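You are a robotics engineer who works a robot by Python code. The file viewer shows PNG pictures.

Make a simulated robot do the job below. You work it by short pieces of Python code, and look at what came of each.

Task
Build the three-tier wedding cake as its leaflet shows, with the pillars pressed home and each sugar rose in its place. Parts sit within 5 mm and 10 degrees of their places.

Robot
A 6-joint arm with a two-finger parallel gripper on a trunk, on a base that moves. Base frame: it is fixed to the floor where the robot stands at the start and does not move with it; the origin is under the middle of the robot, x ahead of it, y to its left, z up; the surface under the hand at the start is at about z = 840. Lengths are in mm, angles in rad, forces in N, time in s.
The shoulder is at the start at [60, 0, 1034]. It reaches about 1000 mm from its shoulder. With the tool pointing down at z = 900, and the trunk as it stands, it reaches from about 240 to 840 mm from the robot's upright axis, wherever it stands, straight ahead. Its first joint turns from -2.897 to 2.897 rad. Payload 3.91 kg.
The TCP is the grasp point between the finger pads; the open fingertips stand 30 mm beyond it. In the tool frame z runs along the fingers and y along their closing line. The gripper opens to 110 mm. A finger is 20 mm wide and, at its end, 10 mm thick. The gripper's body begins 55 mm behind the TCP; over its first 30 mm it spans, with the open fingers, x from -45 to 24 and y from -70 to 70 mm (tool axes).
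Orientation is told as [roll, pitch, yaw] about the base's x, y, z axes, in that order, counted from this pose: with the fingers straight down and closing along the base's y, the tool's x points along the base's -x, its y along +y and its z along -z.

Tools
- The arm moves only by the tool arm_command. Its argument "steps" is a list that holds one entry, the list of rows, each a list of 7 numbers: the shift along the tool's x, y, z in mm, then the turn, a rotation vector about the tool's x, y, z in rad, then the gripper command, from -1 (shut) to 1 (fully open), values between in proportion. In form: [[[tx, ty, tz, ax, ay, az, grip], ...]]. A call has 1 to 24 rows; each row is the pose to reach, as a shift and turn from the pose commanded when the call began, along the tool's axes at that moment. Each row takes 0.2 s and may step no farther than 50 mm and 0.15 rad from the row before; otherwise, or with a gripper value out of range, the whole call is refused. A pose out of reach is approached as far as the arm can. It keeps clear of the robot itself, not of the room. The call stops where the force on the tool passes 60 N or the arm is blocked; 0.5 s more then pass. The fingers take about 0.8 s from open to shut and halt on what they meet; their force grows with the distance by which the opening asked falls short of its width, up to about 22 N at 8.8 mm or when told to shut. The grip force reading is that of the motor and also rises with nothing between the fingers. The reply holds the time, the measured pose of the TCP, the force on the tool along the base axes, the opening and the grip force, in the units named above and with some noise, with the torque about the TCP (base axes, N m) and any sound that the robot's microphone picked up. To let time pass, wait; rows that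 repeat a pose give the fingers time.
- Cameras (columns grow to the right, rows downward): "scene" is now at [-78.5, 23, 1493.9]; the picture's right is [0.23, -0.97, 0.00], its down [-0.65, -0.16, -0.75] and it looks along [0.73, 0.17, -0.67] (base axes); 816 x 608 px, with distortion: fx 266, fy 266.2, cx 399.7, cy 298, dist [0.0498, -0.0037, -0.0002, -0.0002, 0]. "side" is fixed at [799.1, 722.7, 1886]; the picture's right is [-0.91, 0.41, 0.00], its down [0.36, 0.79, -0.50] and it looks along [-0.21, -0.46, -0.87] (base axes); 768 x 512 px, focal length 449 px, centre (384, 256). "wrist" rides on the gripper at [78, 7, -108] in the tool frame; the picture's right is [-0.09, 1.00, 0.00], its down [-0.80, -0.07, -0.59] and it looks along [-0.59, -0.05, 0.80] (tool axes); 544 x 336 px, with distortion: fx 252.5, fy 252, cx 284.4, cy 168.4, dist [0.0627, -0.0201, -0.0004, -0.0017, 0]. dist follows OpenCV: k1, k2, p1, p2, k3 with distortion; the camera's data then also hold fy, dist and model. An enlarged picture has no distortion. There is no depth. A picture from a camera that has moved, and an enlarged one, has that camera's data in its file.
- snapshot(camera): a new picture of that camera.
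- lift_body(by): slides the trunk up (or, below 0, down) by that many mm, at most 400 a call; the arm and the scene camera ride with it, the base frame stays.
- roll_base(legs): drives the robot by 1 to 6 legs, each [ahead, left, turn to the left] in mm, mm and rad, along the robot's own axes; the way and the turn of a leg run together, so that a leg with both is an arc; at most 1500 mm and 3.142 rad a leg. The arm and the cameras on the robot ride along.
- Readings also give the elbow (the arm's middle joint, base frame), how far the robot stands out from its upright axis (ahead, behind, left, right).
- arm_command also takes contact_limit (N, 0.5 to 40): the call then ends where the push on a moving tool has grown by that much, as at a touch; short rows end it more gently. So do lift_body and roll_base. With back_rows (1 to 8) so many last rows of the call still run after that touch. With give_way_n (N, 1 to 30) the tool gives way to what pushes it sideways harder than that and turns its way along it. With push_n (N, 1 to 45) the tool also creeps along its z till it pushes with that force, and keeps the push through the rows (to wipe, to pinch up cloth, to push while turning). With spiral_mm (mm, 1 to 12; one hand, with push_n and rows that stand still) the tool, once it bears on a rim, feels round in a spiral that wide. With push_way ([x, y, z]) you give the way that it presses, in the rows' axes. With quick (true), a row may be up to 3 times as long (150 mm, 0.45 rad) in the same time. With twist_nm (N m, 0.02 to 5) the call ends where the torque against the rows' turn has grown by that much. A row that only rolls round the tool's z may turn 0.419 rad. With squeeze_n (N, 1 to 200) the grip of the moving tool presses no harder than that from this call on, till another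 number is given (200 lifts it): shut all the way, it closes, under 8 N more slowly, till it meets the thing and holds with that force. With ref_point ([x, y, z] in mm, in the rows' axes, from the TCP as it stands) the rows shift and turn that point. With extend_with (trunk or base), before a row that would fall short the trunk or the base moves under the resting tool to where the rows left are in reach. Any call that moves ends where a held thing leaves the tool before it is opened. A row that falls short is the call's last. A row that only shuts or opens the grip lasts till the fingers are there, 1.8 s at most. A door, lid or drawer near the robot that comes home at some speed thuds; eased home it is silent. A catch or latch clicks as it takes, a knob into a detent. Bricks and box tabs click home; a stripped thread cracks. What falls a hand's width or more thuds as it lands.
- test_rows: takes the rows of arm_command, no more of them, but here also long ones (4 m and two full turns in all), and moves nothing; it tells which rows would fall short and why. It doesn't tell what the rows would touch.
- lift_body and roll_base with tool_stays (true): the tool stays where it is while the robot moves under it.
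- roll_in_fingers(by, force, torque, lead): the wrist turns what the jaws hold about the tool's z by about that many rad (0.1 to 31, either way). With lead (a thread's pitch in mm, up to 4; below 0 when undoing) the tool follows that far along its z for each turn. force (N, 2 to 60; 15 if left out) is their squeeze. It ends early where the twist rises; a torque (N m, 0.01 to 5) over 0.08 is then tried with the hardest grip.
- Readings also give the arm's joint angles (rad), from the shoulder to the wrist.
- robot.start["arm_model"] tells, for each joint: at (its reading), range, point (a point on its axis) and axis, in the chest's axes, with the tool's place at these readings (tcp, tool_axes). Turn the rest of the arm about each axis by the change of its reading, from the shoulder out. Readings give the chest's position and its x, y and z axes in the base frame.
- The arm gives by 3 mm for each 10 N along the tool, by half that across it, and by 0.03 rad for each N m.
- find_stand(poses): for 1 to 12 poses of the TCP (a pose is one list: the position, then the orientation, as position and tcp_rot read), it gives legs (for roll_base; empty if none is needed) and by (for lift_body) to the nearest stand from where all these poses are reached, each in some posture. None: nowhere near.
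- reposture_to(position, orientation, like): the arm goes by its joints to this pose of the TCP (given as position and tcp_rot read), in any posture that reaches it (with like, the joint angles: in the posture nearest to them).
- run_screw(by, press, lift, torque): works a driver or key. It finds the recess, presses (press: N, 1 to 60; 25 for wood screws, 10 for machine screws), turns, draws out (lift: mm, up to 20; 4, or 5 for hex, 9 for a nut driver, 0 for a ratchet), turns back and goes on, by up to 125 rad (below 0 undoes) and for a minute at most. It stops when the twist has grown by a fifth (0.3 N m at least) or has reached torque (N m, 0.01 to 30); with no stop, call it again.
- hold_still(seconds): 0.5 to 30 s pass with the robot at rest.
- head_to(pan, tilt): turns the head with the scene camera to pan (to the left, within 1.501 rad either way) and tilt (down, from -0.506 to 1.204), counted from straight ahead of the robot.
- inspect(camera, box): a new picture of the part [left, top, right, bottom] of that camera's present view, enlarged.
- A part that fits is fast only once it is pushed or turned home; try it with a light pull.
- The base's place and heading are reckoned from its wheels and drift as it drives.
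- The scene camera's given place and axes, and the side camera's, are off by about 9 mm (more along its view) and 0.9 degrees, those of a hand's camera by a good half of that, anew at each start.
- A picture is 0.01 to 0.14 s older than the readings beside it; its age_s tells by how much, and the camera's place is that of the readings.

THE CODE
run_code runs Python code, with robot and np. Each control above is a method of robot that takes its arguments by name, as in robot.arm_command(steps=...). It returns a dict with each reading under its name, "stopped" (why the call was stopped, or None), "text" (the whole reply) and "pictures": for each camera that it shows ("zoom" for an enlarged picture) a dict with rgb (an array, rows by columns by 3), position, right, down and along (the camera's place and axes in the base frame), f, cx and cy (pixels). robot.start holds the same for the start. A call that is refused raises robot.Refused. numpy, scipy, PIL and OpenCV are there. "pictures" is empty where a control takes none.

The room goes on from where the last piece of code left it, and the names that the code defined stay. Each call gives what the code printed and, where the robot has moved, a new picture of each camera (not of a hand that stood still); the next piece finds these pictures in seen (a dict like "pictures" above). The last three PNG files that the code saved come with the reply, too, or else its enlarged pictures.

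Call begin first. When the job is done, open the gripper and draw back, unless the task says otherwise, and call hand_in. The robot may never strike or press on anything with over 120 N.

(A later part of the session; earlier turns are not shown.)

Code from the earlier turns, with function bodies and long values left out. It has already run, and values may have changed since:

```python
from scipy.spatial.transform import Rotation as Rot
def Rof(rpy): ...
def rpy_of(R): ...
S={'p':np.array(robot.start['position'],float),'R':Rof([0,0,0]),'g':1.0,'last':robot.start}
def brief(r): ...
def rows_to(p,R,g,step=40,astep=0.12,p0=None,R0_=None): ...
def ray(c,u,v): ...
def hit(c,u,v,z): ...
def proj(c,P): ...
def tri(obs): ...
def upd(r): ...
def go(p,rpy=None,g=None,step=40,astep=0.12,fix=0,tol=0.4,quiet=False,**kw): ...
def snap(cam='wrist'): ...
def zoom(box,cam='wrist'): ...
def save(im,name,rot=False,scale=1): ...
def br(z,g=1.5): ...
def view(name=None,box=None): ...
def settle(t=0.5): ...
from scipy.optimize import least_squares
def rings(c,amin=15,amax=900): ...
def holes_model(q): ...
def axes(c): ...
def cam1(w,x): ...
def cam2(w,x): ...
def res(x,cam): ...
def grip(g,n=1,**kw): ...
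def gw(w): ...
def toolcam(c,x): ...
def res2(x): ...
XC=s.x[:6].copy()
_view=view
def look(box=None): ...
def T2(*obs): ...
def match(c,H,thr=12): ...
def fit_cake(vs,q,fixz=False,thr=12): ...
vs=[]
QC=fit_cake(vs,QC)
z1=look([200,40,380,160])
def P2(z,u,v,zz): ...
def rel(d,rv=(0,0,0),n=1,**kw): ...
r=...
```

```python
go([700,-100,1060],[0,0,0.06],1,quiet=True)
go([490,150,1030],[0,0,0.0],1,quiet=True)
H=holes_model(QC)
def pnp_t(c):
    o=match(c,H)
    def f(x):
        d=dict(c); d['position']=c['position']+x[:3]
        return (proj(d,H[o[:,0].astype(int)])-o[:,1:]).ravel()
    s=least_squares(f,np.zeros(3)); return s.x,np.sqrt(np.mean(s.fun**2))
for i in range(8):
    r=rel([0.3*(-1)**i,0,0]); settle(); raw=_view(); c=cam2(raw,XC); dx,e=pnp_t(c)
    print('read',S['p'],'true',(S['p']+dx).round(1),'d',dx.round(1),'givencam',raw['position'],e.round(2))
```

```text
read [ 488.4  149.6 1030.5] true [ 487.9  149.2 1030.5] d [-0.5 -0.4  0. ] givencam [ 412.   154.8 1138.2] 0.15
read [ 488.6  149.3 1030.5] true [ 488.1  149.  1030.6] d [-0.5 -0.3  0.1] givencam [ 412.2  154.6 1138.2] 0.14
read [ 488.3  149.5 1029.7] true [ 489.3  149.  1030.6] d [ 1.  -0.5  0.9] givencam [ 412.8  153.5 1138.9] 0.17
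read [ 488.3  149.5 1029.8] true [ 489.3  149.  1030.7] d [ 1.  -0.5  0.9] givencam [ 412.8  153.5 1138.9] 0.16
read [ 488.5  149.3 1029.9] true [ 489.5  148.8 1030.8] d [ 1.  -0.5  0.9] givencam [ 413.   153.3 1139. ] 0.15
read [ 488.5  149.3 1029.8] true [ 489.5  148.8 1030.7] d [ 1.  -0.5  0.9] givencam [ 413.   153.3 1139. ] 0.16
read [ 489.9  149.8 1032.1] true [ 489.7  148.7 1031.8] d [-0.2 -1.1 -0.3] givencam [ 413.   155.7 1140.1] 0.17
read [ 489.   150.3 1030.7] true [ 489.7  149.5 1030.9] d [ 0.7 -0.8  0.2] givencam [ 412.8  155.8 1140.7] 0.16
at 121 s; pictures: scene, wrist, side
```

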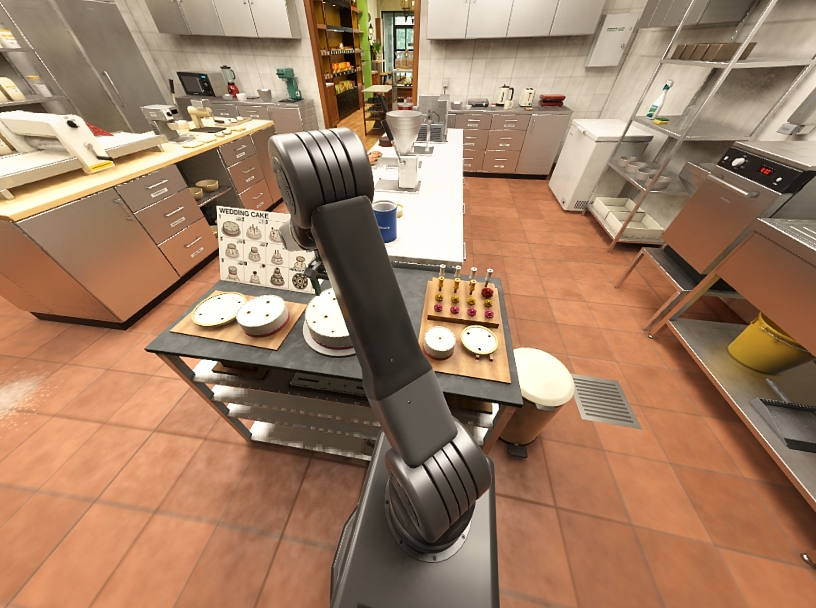

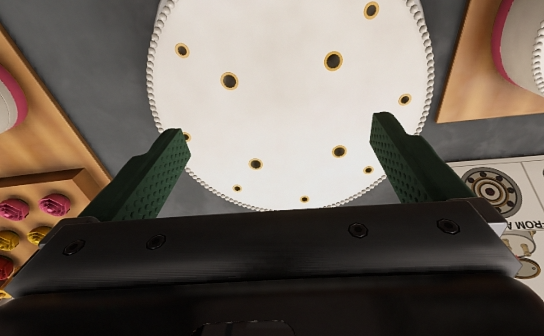

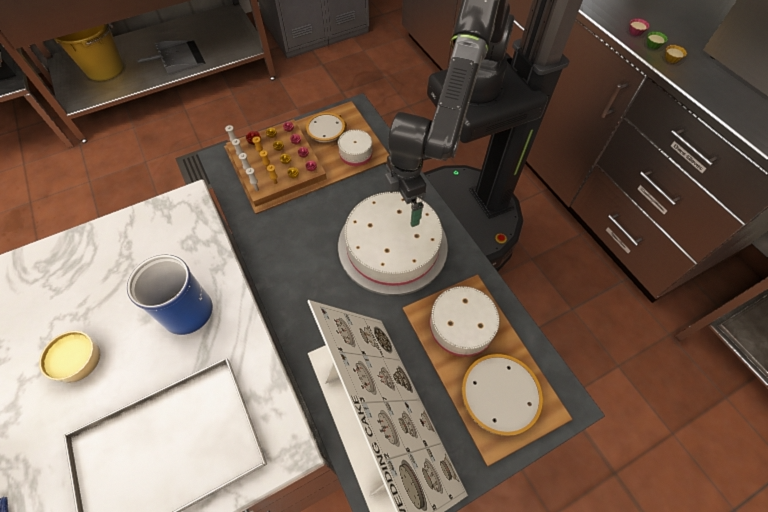

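```python
C={'p':S['p'].copy(),'R':S['R'].copy(),'vp':0.7,'vr':0.004**2}
def resetC():
    C.update(p=S['p'].copy(),R=S['R'].copy(),vp=0.7,vr=0.004**2)
def cmd(rows,filt=True,**kw):
    r=upd(robot.arm_command(steps=[[[float(x) for x in q] for q in rows]],**kw)); S['g']=rows[-1][6]
    d=np.array(rows[-1][:3]); rv=np.array(rows[-1][3:6])
    if r['stopped'] or 'push_n' in kw or 'give_way_n' in kw: resetC(); return r
    C['p']=C['p']+C['R']@d; C['R']=C['R']@Rot.from_rotvec(rv).as_matrix()
    L=np.linalg.norm(d)
    if filt and (L>0.5 or np.linalg.norm(rv)>0.003):
        e=S['p']-C['p']
        if np.linalg.norm(e)>6: print('!! off by',e.round(1)); resetC(); return r
        C['vp']+=L*L*C['vr']+0.01+(0.002*L)**2
        k=C['vp']/(C['vp']+0.7); C['p']=C['p']+k*e; C['vp']*=1-k
        if L>20 or np.linalg.norm(rv)>0.003:
            C['vr']+=0.0007**2
            k=C['vr']/(C['vr']+0.004**2); C['R']=C['R']@Rot.from_rotvec(k*Rot.from_matrix(C['R'].T@S['R']).as_rotvec()).as_matrix(); C['vr']*=1-k
    return r
def go(p,rpy=None,g=None,step=40,astep=0.12,quiet=False,filt=True,**kw):
    R=C['R'] if rpy is None else (Rof(rpy) if np.shape(rpy)==(3,) else rpy)
    if g is not None: S['g']=g
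    while True:
        rows=rows_to(p,R,S['g'],step,astep,C['p'],C['R'])
        r=cmd(rows[:24],filt,**kw)
        if r['stopped'] or len(rows)<=24: break
    if not quiet or r['stopped']: brief(r)
    if r['stopped'] or 'sound' in r['text'] or 'heard' in r['text']: print([l for l in r['text'].split('\n') if not l.startswith(('clock','position','tcp_rot','force:','wrist_t','gripper_w','grip_f','joint','elbow','trunk','robot x','stands','chest','head'))])
    return r
def rel(d,**kw): return go(C['p']+np.array(d,float),**kw)
def extra(r): return [l for l in r['text'].split('\n') if not l.startswith(('clock','position','tcp_rot','force:','wrist_t','gripper_w','grip_f','joint','elbow','trunk','robot x','stands','chest','head'))]
OFF=np.array([2.3,4.4,0])
go([700,-100,1060],[0,0,0.06],gw(42),quiet=True)
go([801.5,-155.8,1000],[0,0,0.06]); settle()
z1=look([200,60,380,180])
go([801.5,-155.8,942],[0,0,0.06],step=15,contact_limit=5); settle()
z2=look([190,90,370,210]); save(np.vstack([z1['rgb'],z2['rgb']]),'a.png',False,2)
print(proj(z1,[801.5,-155.8,955.5])*2,proj(z2,[[801.5,-155.8,955.5],[801.5,-155.8,912]])*2)
```

```text
t 124.5 pos [801.7, -155.4, 999.0] rot [0.0, 0.0, 0.063] F [-0.5, -0.1, -0.4] T [-0.01, 0.0, -0.01] w 41.6 gf 0.1 stop None
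t 127.8 pos [799.3, -154.9, 940.0] rot [0.0, 0.0, 0.063] F [-0.2, -0.1, -0.9] T [-0.01, 0.02, 0.0] w 41.6 gf 0.1 stop None
[[472.7467 348.207 ]] [[500.078  530.2054]
 [517.1172 272.3724]]
at 128 s; pictures: scene, wrist, side, a.png
```

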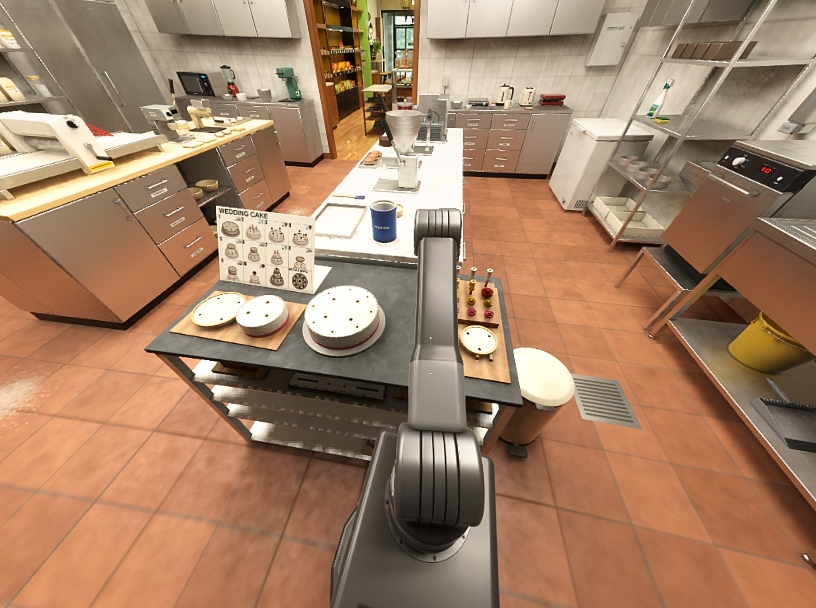

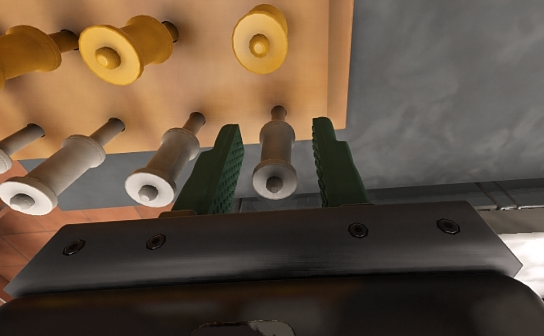

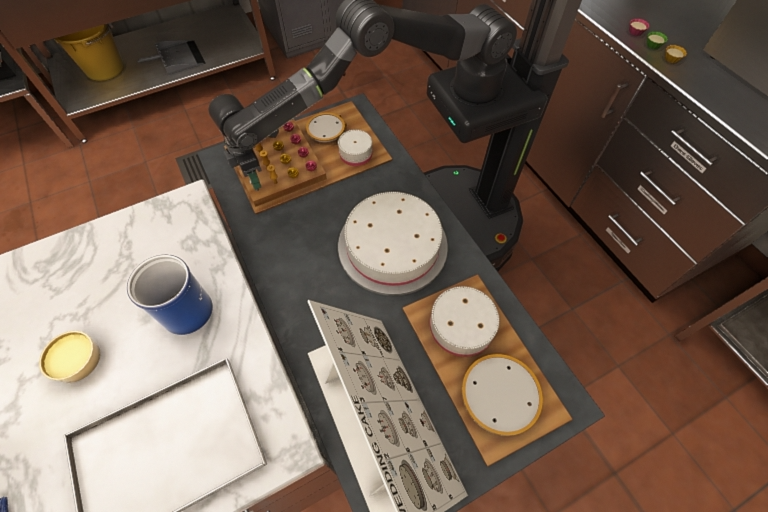

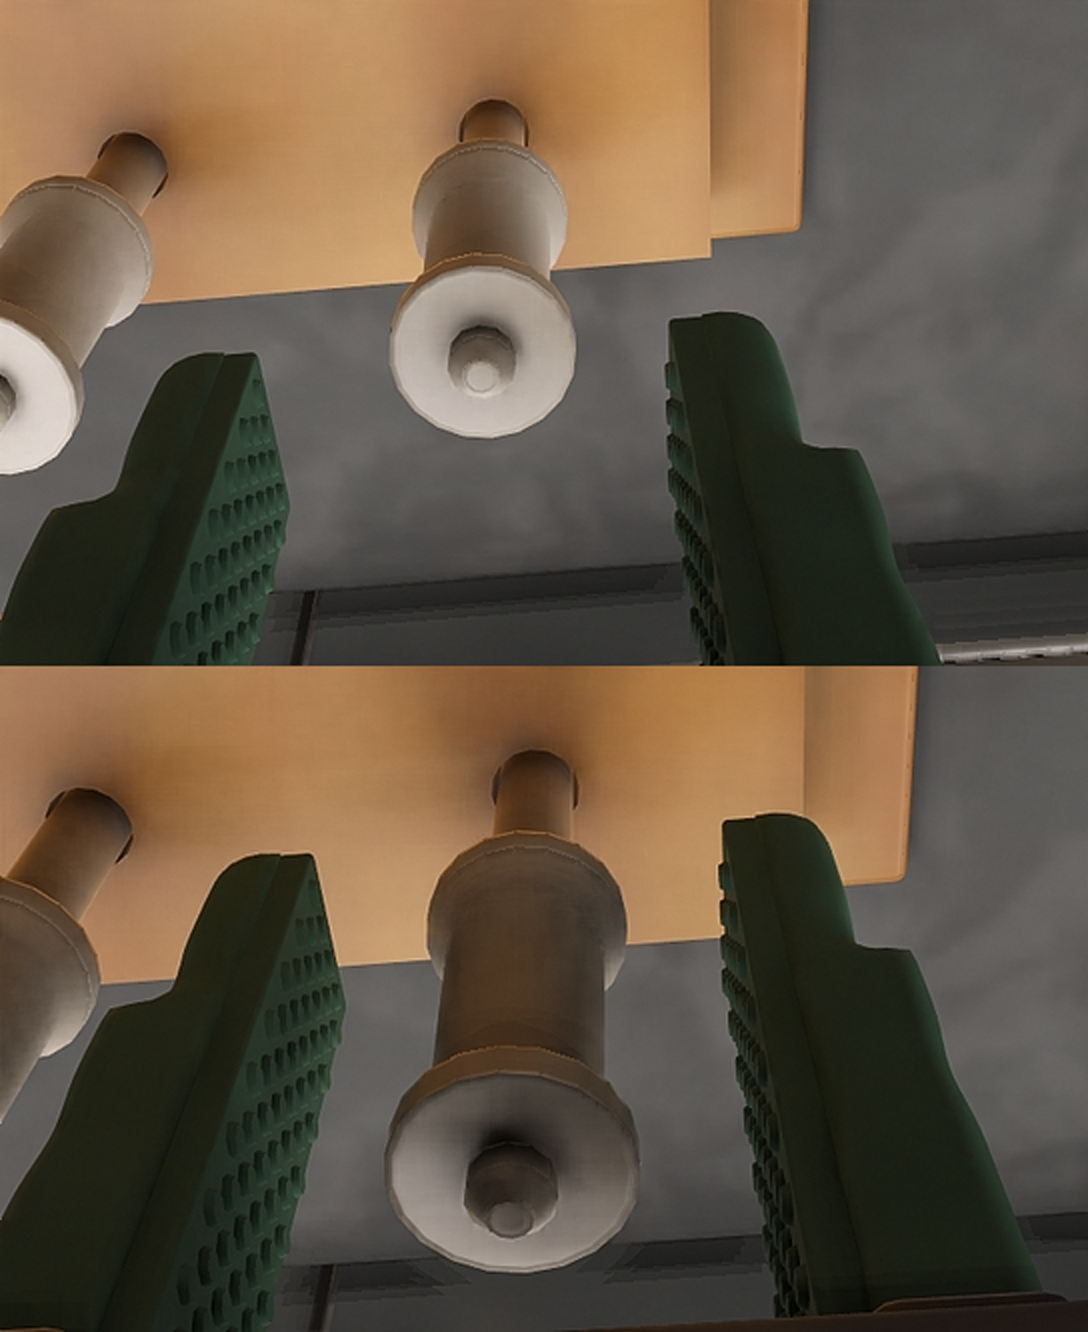

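```python
def tc_(c): return toolcam(c,XC)
def T(obs): return tri([(c,u/2-.25,v/2-.25) for c,u,v in obs])
print(T([(z1,483,351),(z2,512,505)]),T([(z1,490,213),(z2,527,264)]),T([(z1,494,131),(z2,535,125)]))
t=tc_(z2)
for zz in (-16,-14,-12,-10):
    print(zz,P2(t,512,505,zz).round(1),np.linalg.norm(P2(t,386,508,zz)-P2(t,639,500,zz)).round(2))
for zz in (22,26,30,34):
    print(zz,P2(t,527,264,zz).round(1),np.linalg.norm(P2(t,427,268,zz)-P2(t,627,260,zz)).round(2))
for zz in (58,62,66):
    print(zz,P2(t,535,125,zz).round(1),np.linalg.norm(P2(t,492,127,zz)-P2(t,579,122,zz)).round(2))
```

```text
(array([ 806.4997, -155.2387,  946.0184]), [0.18, 0.18]) (array([ 804.9231, -155.0079,  904.068 ]), [0.13, 0.13]) (array([ 806.5469, -155.1271,  861.9411]), [0.13, 0.13])
-16 [  1.2   0.3 -16. ] 21.01
-14 [ -0.4   0.1 -14. ] 21.48
-12 [ -2.   -0.2 -12. ] 21.94
-10 [ -3.6  -0.4 -10. ] 22.41
22 [ 2.5  0.7 22. ] 20.87
26 [ 0.2  0.3 26. ] 21.53
30 [-2. -0. 30.] 22.18
34 [-4.2 -0.4 34. ] 22.83
58 [ 1.9  0.6 58. ] 10.91
62 [ 0.2  0.3 62. ] 11.17
66 [-1.6  0.  66. ] 11.44
at 128 s; pictures: none, as the robot has not moved
```

```python
r=grip(-1); brief(r); r=settle(); brief(r)
z3=look([220,70,340,215])
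r=rel([0,0,45],step=8,contact_limit=8)
r=rel([0,0,25],step=15); settle()
z4=look([220,70,340,215]); print(z3['rgb'].shape)
save(np.hstack([br(z3),br(z4)]),'a.png',False,2)
```

```text
t 129.2 pos [801.5, -155.4, 940.5] rot [-0.002, 0.002, 0.056] F [0.7, 0.3, -0.3] T [0.01, -0.01, 0.03] w 20.7 gf 22.2 stop None
t 129.8 pos [801.4, -155.3, 940.5] rot [-0.002, 0.002, 0.056] F [-0.8, -0.4, 0.1] T [-0.02, -0.01, 0.02] w 20.7 gf 22.1 stop None
t 132.1 pos [801.8, -154.1, 985.3] rot [-0.002, 0.002, 0.056] F [0.0, -0.2, 1.2] T [0.03, 0.0, 0.02] w 20.7 gf 21.8 stop None
t 132.9 pos [800.8, -156.9, 1012.1] rot [-0.002, 0.002, 0.056] F [-0.1, 0.5, -0.1] T [0.0, 0.01, 0.0] w 20.7 gf 21.8 stop None
(333, 544, 3)
at 133 s; pictures: scene, wrist, side
```

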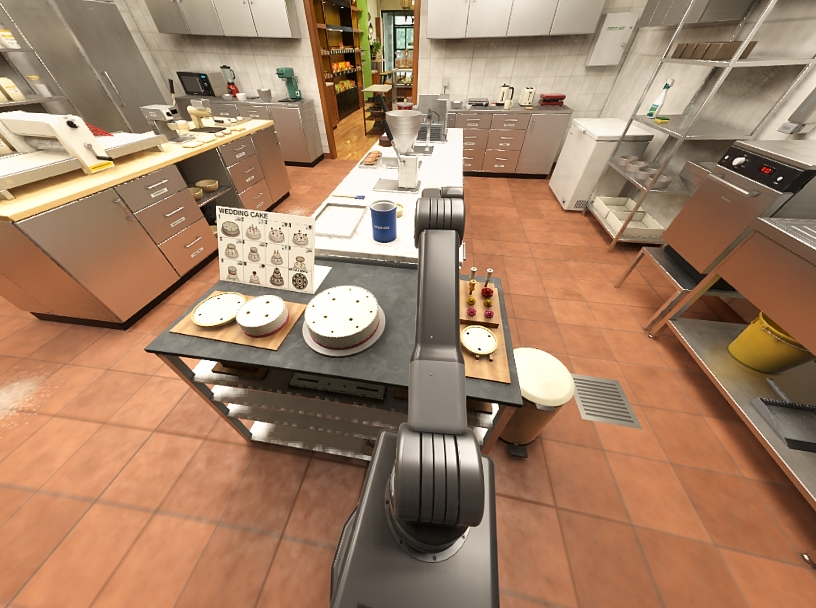

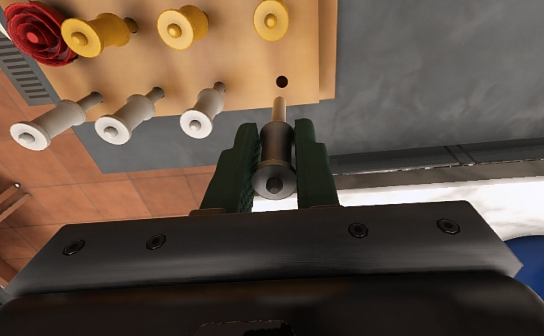

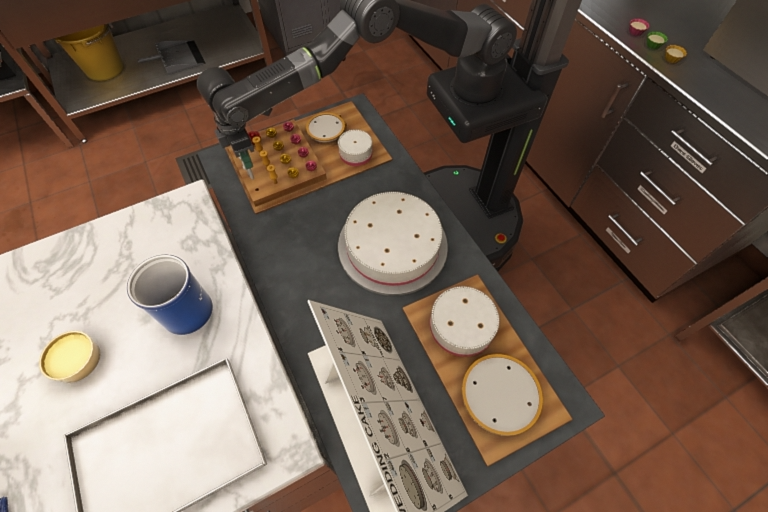

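```python
H=holes_model(QC); print(H.round(1))
go([760,-100,1060],quiet=True)
go([H[0,0],H[0,1],1045],[0,0,0.06]); settle()
w=look(); qq=fit_cake([w],QC)
z5=look([235,65,325,125]); 
pz=proj(seen['side'],S['p']+[0,0,-50])[0]; zs=zoom([pz[0]-60,pz[1]-45,pz[0]+60,pz[1]+45],'side')
save(np.vstack([br(z5,1.1),br(z4,1.6)]),'a.png',False,2); save(zs,'b.png')
```

```text
[[558.4 203.3 918.7]
 [470.9 194.5 918.7]
 [479.7 107.  918.7]
 [567.2 115.9 918.7]
 [584.3 235.1 918.7]
 [508.7 257.8 918.7]
 [439.1 220.4 918.7]
 [416.4 144.8 918.7]
 [453.8  75.3 918.7]
 [529.4  52.5 918.7]
 [598.9  89.9 918.7]
 [621.7 165.5 918.7]]
t 136.9 pos [558.4, 205.0, 1044.7] rot [-0.002, 0.002, 0.056] F [0.4, 0.0, -0.9] T [0.01, -0.03, 0.03] w 20.7 gf 22.5 stop None
cake [519.737 155.076 918.497   0.886] rms 0.12 [6]
at 137 s; pictures: scene, wrist, side, a.png, b.png
```

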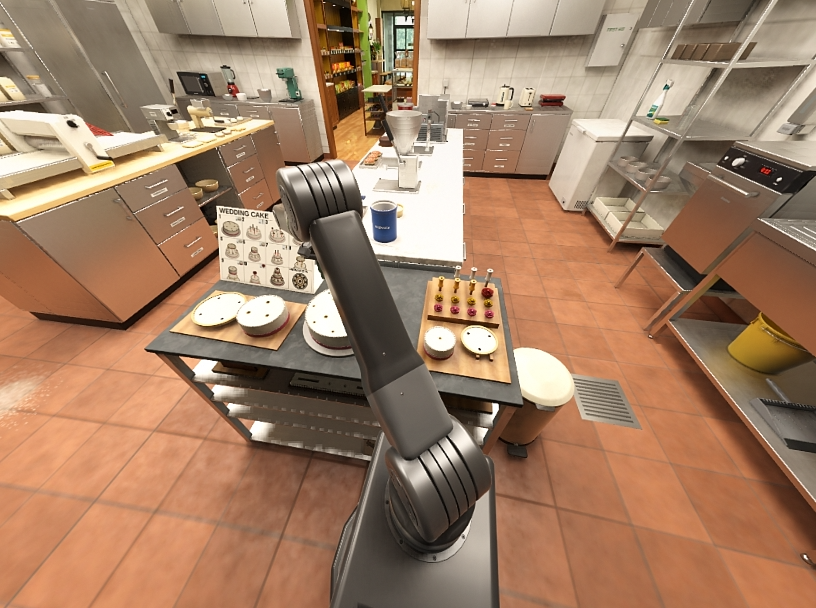

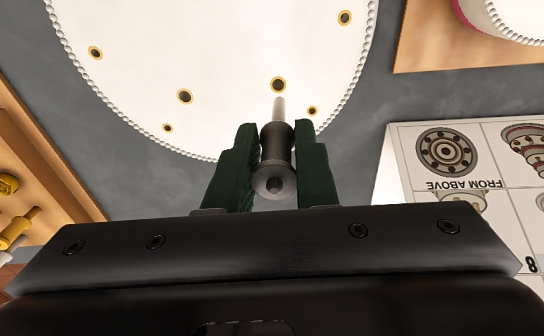

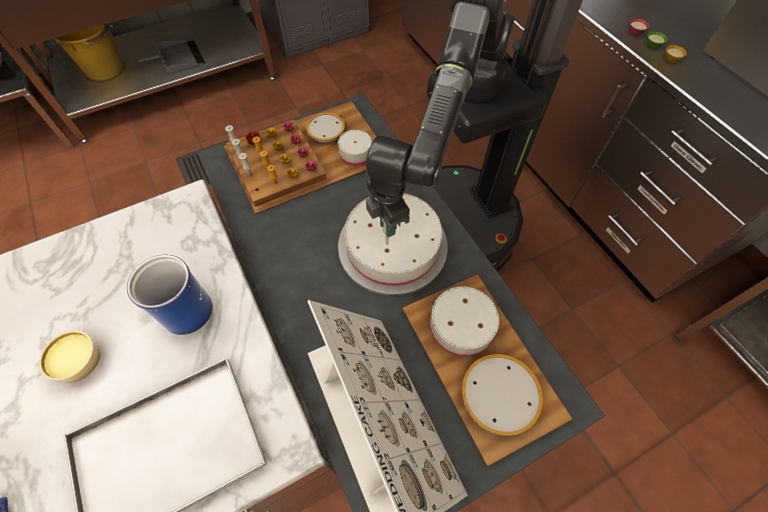

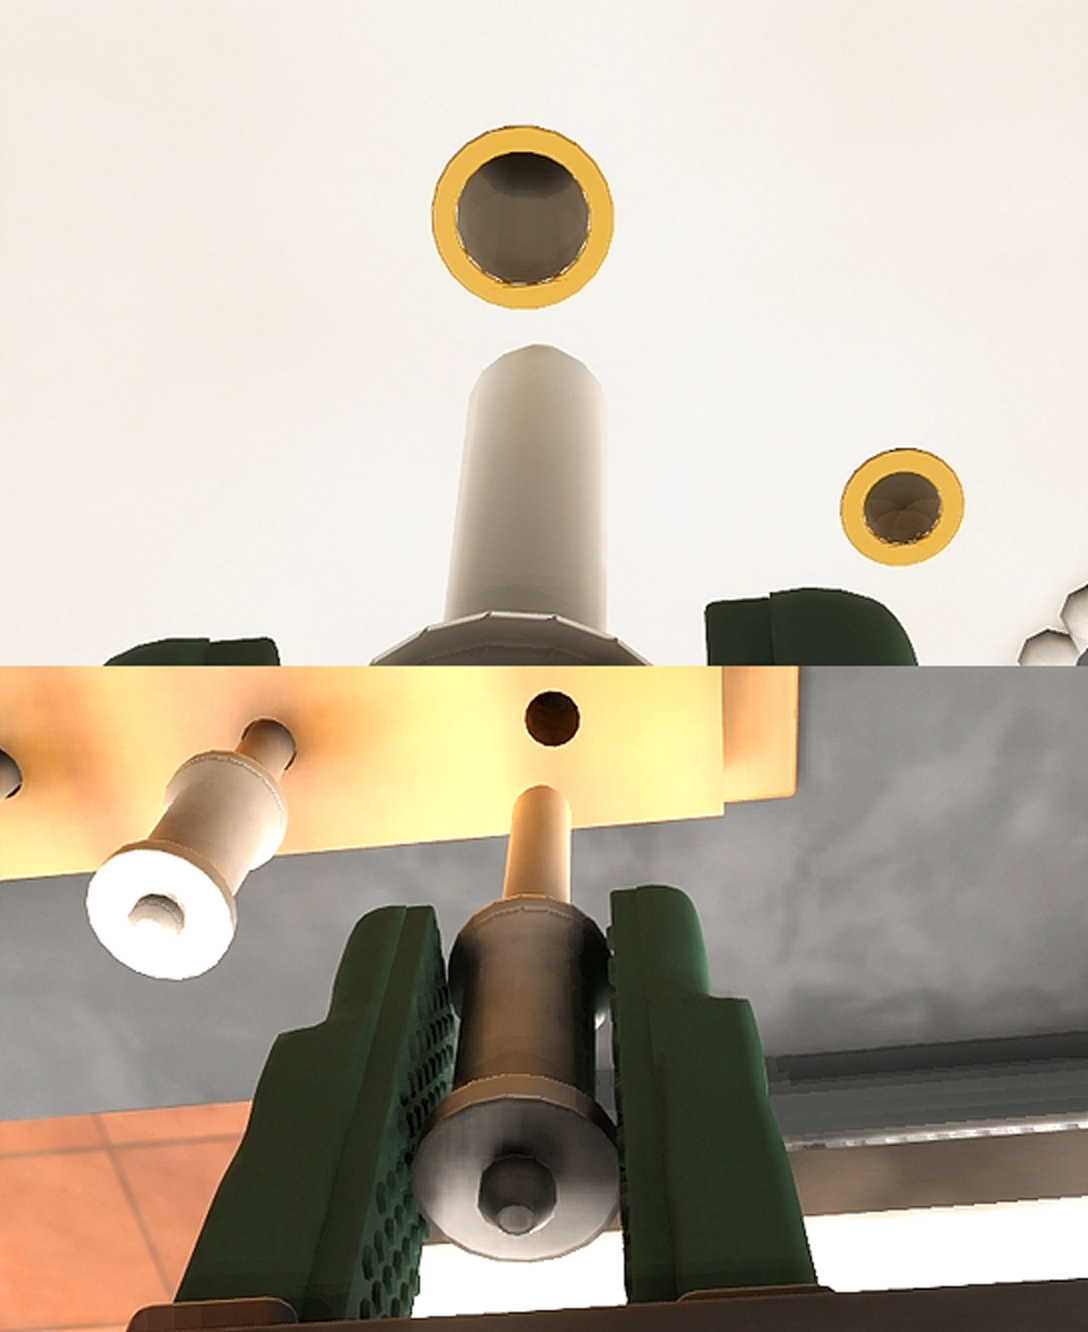

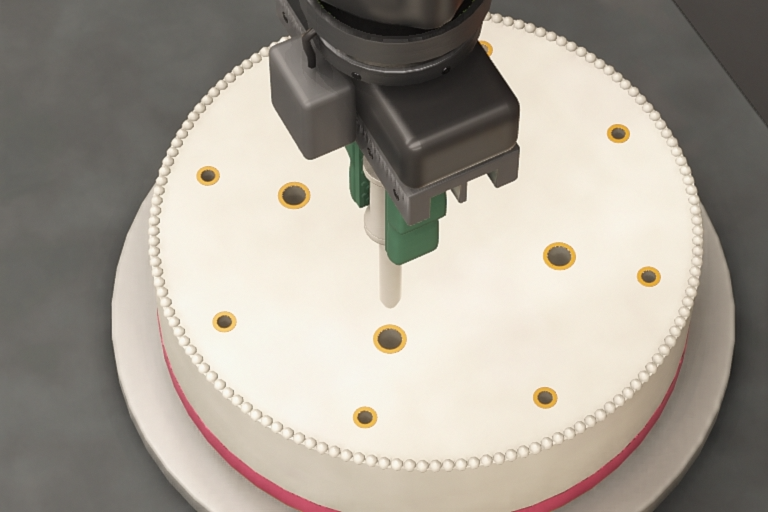

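```python
t=tc_(z5)
for zz in (80,85,90,95): print(zz,P2(t,538,412,zz).round(1),np.linalg.norm(P2(t,469,415,zz)-P2(t,607,409,zz)).round(2))
print('hole',P2(z5,523,217,qq[2]),np.linalg.norm(P2(z5,457,219,qq[2])-P2(z5,590,215,qq[2])),np.linalg.norm(P2(z5,432,219,qq[2])-P2(z5,614,215,qq[2])),np.linalg.norm(P2(z5,863,510,qq[2])-P2(z5,942,506,qq[2])))
print(C['p'],S['p'])
go([H[0,0],H[0,1],1019],step=10,contact_limit=3); settle()
w=look(); qq=fit_cake([w],QC)
z6=look([235,65,325,125]); zs=zoom([pz[0]-60,pz[1]-45,pz[0]+60,pz[1]+45],'side')
save(br(z6,1.1),'a.png',False,2); save(zs,'b.png')
print(S['R'].T@(holes_model(qq)[0]-S['p']))
```

```text
80 [ 0.5  0.6 80. ] 9.46
85 [-1.5  0.3 85. ] 9.71
90 [-3.4  0.  90. ] 9.97
95 [-5.4 -0.3 95. ] 10.22
hole [559.3273 203.5176 918.4966] 10.905781765971183 14.918794671340457 6.871708064423676
[ 558.381   204.3522 1044.815 ] [ 558.5  204.8 1044.7]
t 139.0 pos [559.6, 204.9, 1020.0] rot [0.003, 0.003, 0.058] F [0.7, 0.7, 0.0] T [-0.02, 0.0, 0.03] w 20.7 gf 21.6 stop None
cake [519.161 156.707 918.112   0.887] rms 0.11 [4]
[  0.8689  -0.3491 101.9903]
at 140 s; pictures: scene, wrist, side, a.png, b.png
```

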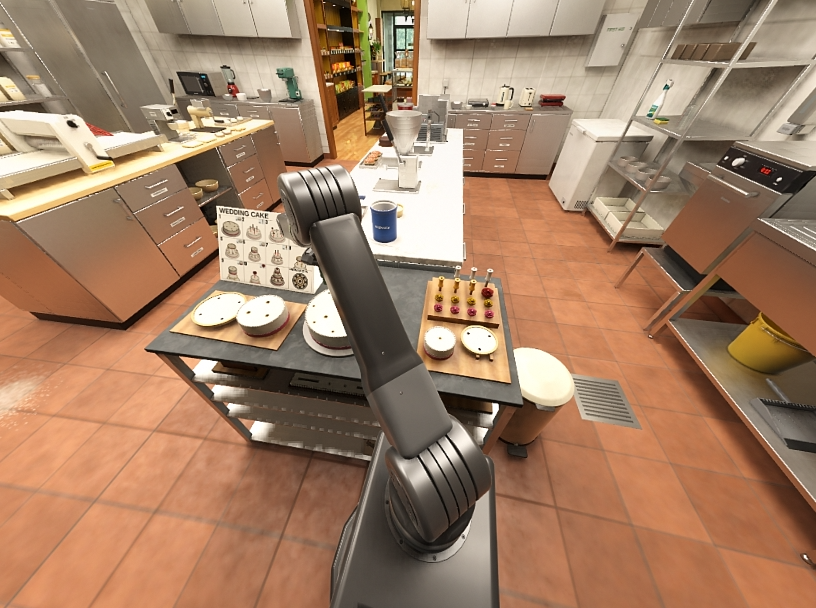

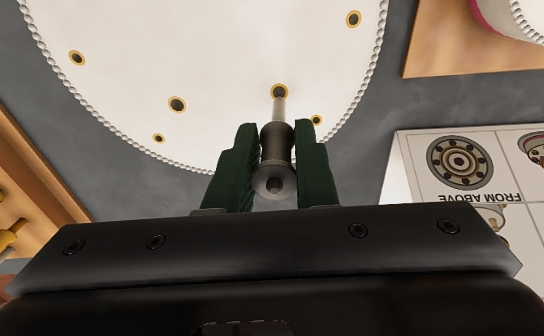

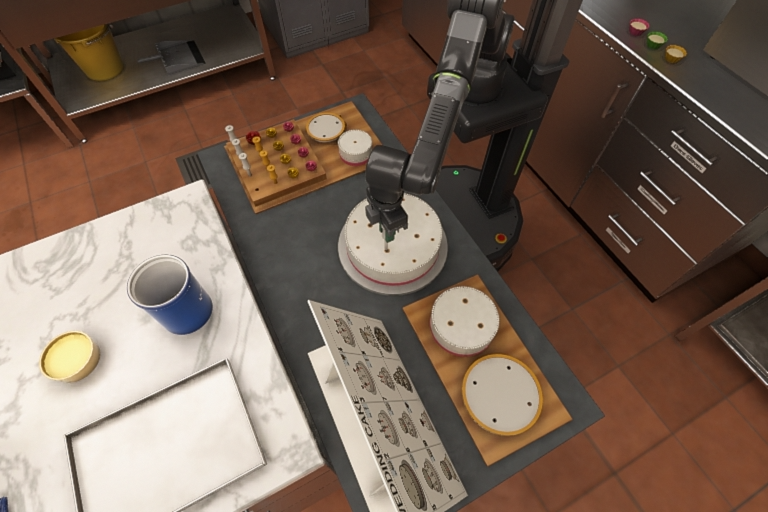

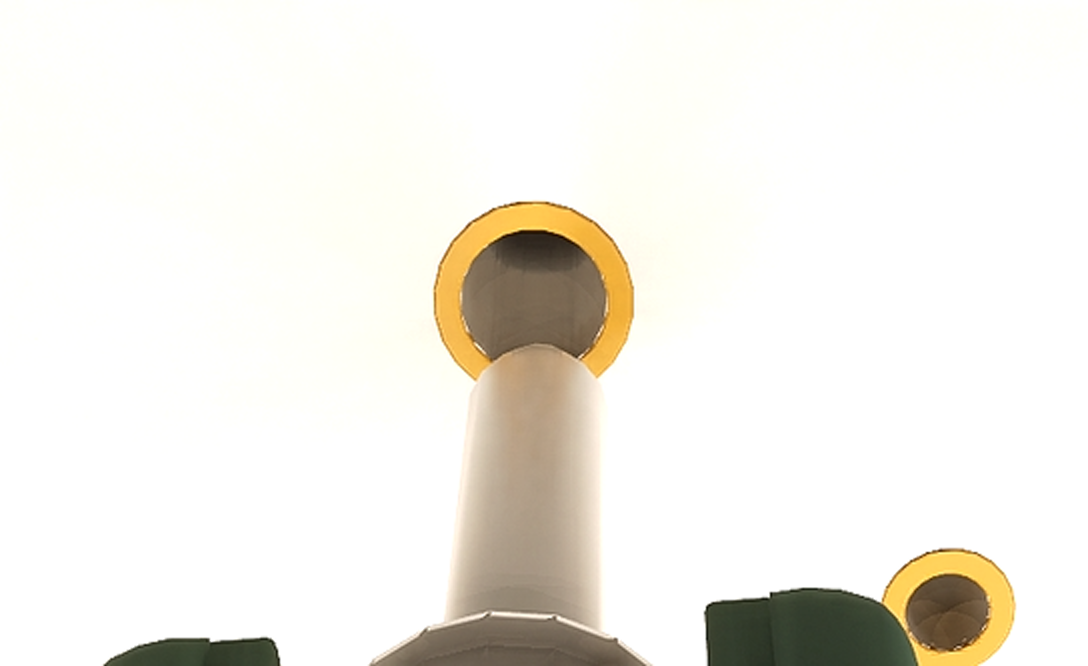

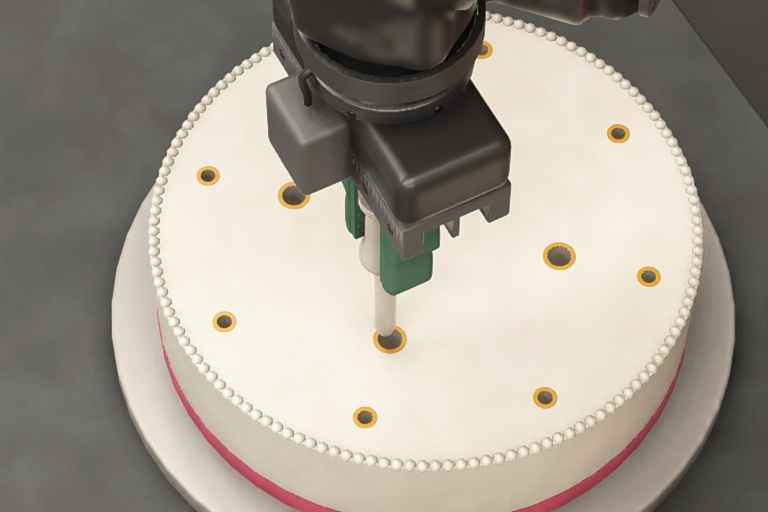

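```python
rel([-2.0,-0.5,0],quiet=True)
r=rel([0,0,-30],step=3,contact_limit=4); print(extra(r)); r=settle(); brief(r)
z6=look([235,65,325,125]); zs=zoom([pz[0]-60,pz[1]-45,pz[0]+60,pz[1]+45],'side')
save(br(z6,1.1),'a.png',False,2); save(zs,'b.png')
```

```text
t 142.5 pos [557.5, 203.0, 989.5] rot [0.003, 0.003, 0.058] F [-1.4, 0.5, 0.5] T [0.02, 0.06, 0.0] w 20.7 gf 21.8 stop None
[]
t 143.0 pos [557.6, 203.0, 989.5] rot [0.003, 0.003, 0.058] F [-0.9, 1.1, -0.2] T [0.02, 0.01, -0.01] w 20.7 gf 22.4 stop None
at 143 s; pictures: scene, wrist, side, a.png, b.png
```

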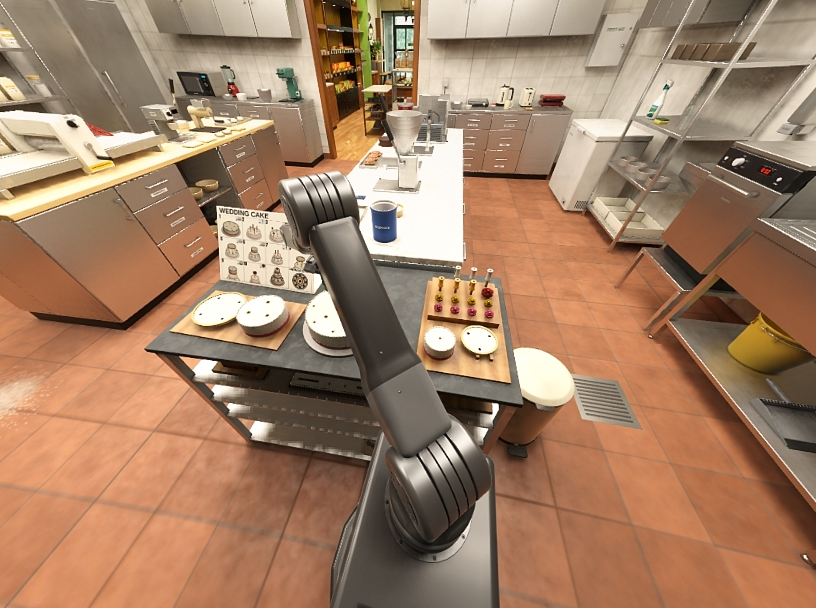

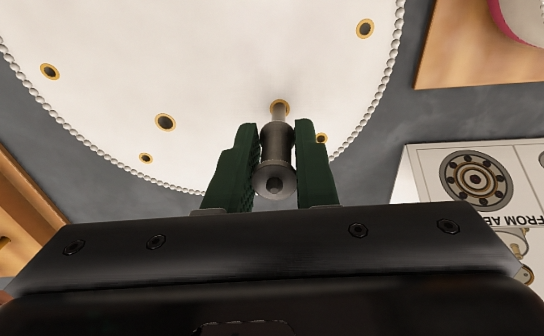

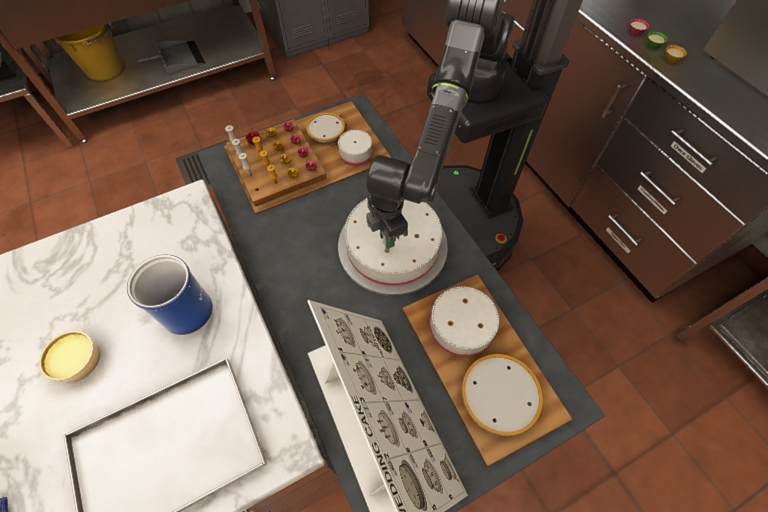

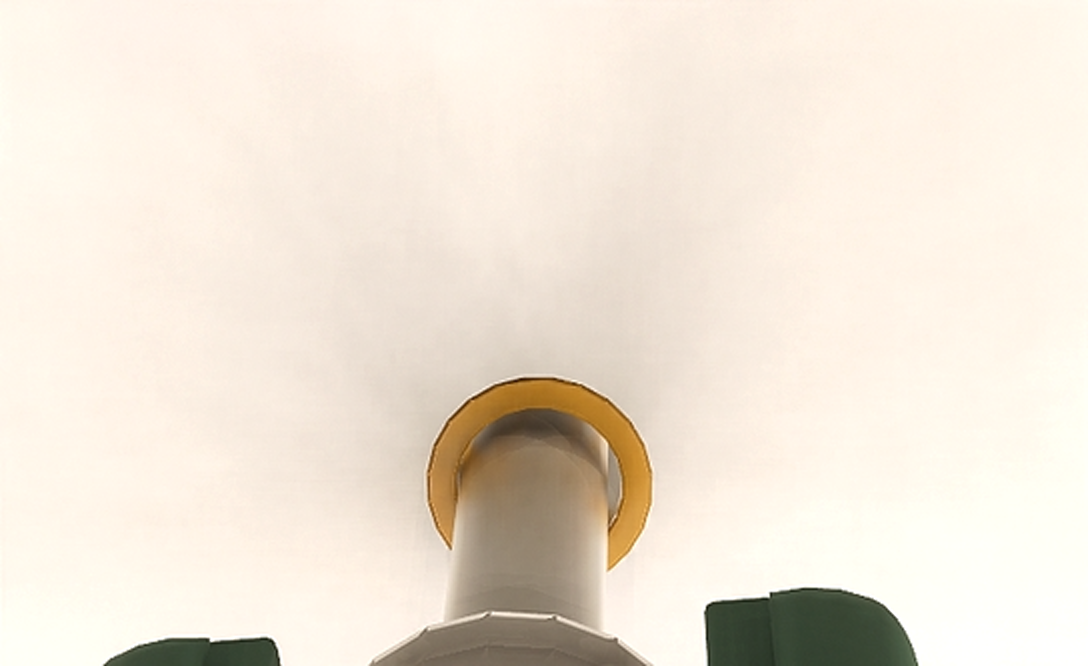

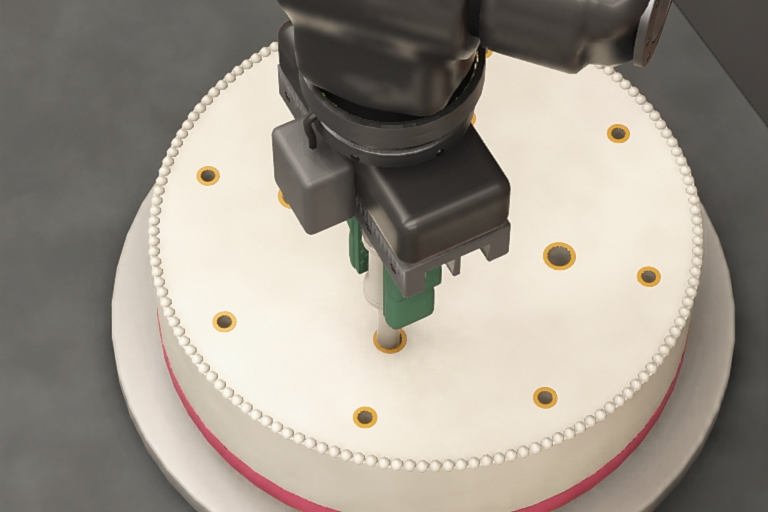

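```python
r=go(C['p']*[1,1,0]+[-0.3,0.3,953],step=3,contact_limit=6); print(extra(r)); r=settle(); brief(r)
z6=look([220,70,340,215]); zs=zoom([pz[0]-60,pz[1]-45,pz[0]+60,pz[1]+45],'side')
save(br(z6,1.1),'a.png',False,2); save(zs,'b.png')
```

```text
t 145.9 pos [556.6, 203.1, 953.5] rot [0.003, 0.003, 0.058] F [-0.6, -0.1, -1.0] T [0.0, 0.0, -0.01] w 20.7 gf 22.0 stop None
[]
t 146.4 pos [556.6, 203.1, 953.5] rot [0.003, 0.003, 0.058] F [0.9, 0.3, -0.5] T [0.01, -0.02, 0.0] w 20.7 gf 21.5 stop None
at 146 s; pictures: scene, wrist, side, a.png, b.png
```

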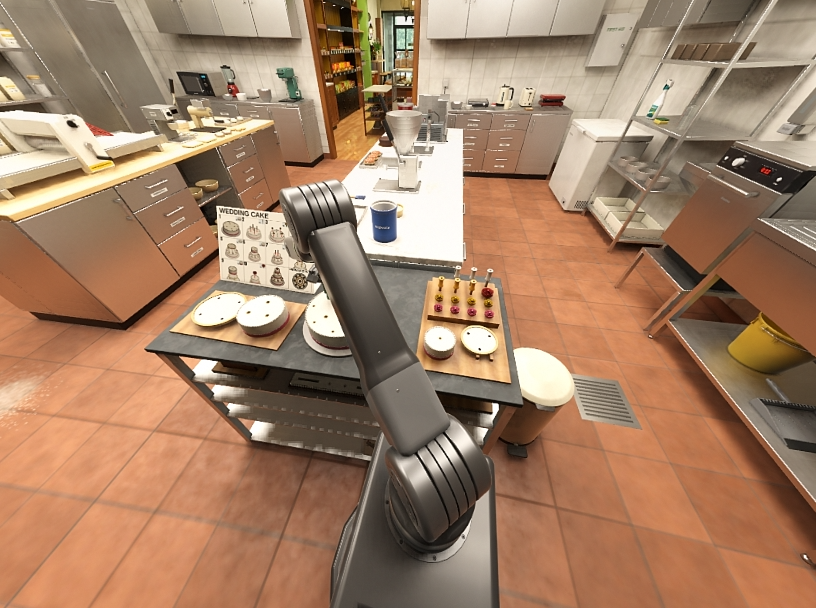

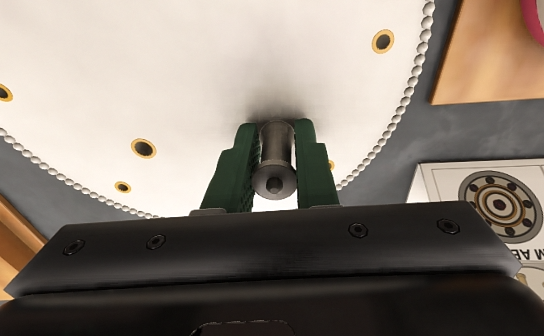

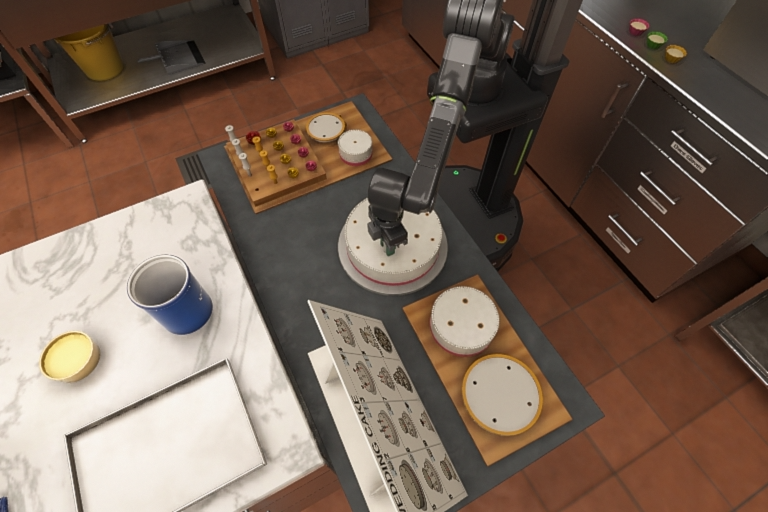

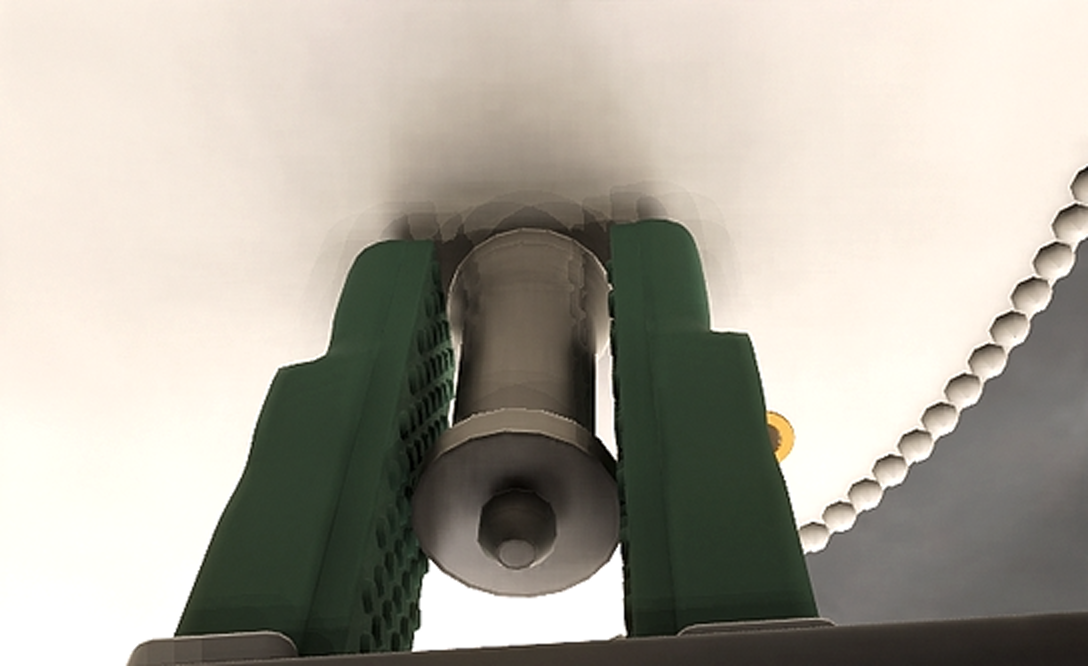

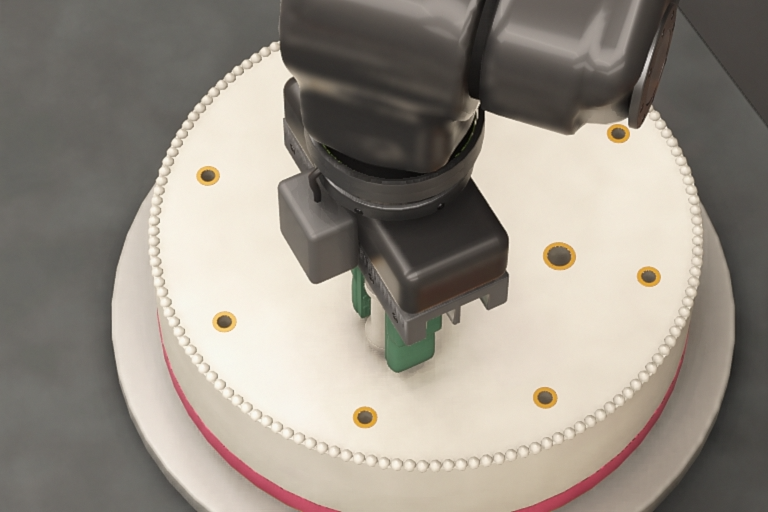

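```python
r=grip(gw(36)); print(extra(r)); settle()
za=look([220,70,340,215])
rel([0,0,60],step=20,quiet=True)
grip(gw(0.0)); 
go([H[0,0],H[0,1],1006],quiet=True)
r=go([H[0,0],H[0,1],994],step=1,contact_limit=2); r=settle(); brief(r)
for i in range(8):
    r=cmd([[0,0,1,0,0,0,-1]]*1+[[0,0,1,0,0,0,-1]]*3,filt=False); print(C['p'][2].round(1),r['position'],r['force'],extra(r))
    if r['force'][2]>16: break
save(br(za,1.1),'a.png',False,2)
```

```text
['mean force: [-0.08, 0.07, 0.01]']
t 153.0 pos [559.2, 203.4, 998.0] rot [0.001, 0.005, 0.058] F [-0.6, 0.8, 0.1] T [0.0, 0.0, -0.01] w 0.2 gf 17.6 stop stopped in row 11: the force on the tool changed by as much as was asked; the commanded pose now lies on the row's line, as far along as the tool got
['heard: snap', "stopped in row 11: the force on the tool changed by as much as was asked; the commanded pose now lies on the row's line, as far along as the tool got"]
t 153.5 pos [559.2, 203.4, 998.0] rot [0.001, 0.005, 0.058] F [-0.1, 0.5, 0.3] T [-0.01, 0.01, 0.0] w 0.2 gf 17.3 stop None
997.0 [558.9, 203.6, 997.9] [-0.2, 0.3, 1.9] ['mean force: [0.65, -0.19, 2.65]']
996.0 [558.9, 203.7, 997.9] [-0.8, -1.8, 5.9] ['mean force: [-0.5, -1.45, 4.79]']
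995.0 [558.9, 203.6, 997.9] [-1.1, 0.2, 5.5] ['mean force: [-0.75, -0.51, 5.61]']
994.0 [558.9, 203.6, 997.9] [0.2, 0.0, 6.9] ['mean force: [-0.62, -0.08, 6.95]']
993.0 [558.9, 203.5, 997.8] [-0.4, 1.1, 8.8] ['mean force: [-1.24, -0.04, 8.48]']
992.0 [558.9, 203.6, 997.8] [-2.1, -0.4, 11.5] ['mean force: [-0.56, -0.35, 10.83]']
991.0 [558.9, 203.6, 997.8] [-0.8, -1.9, 12.4] ['mean force: [-1.22, -0.87, 12.86]']
990.0 [558.8, 203.6, 997.7] [-1.9, -0.7, 15.6] ['mean force: [-0.71, -0.94, 14.8]']
at 161 s; pictures: scene, wrist, side, a.png
```

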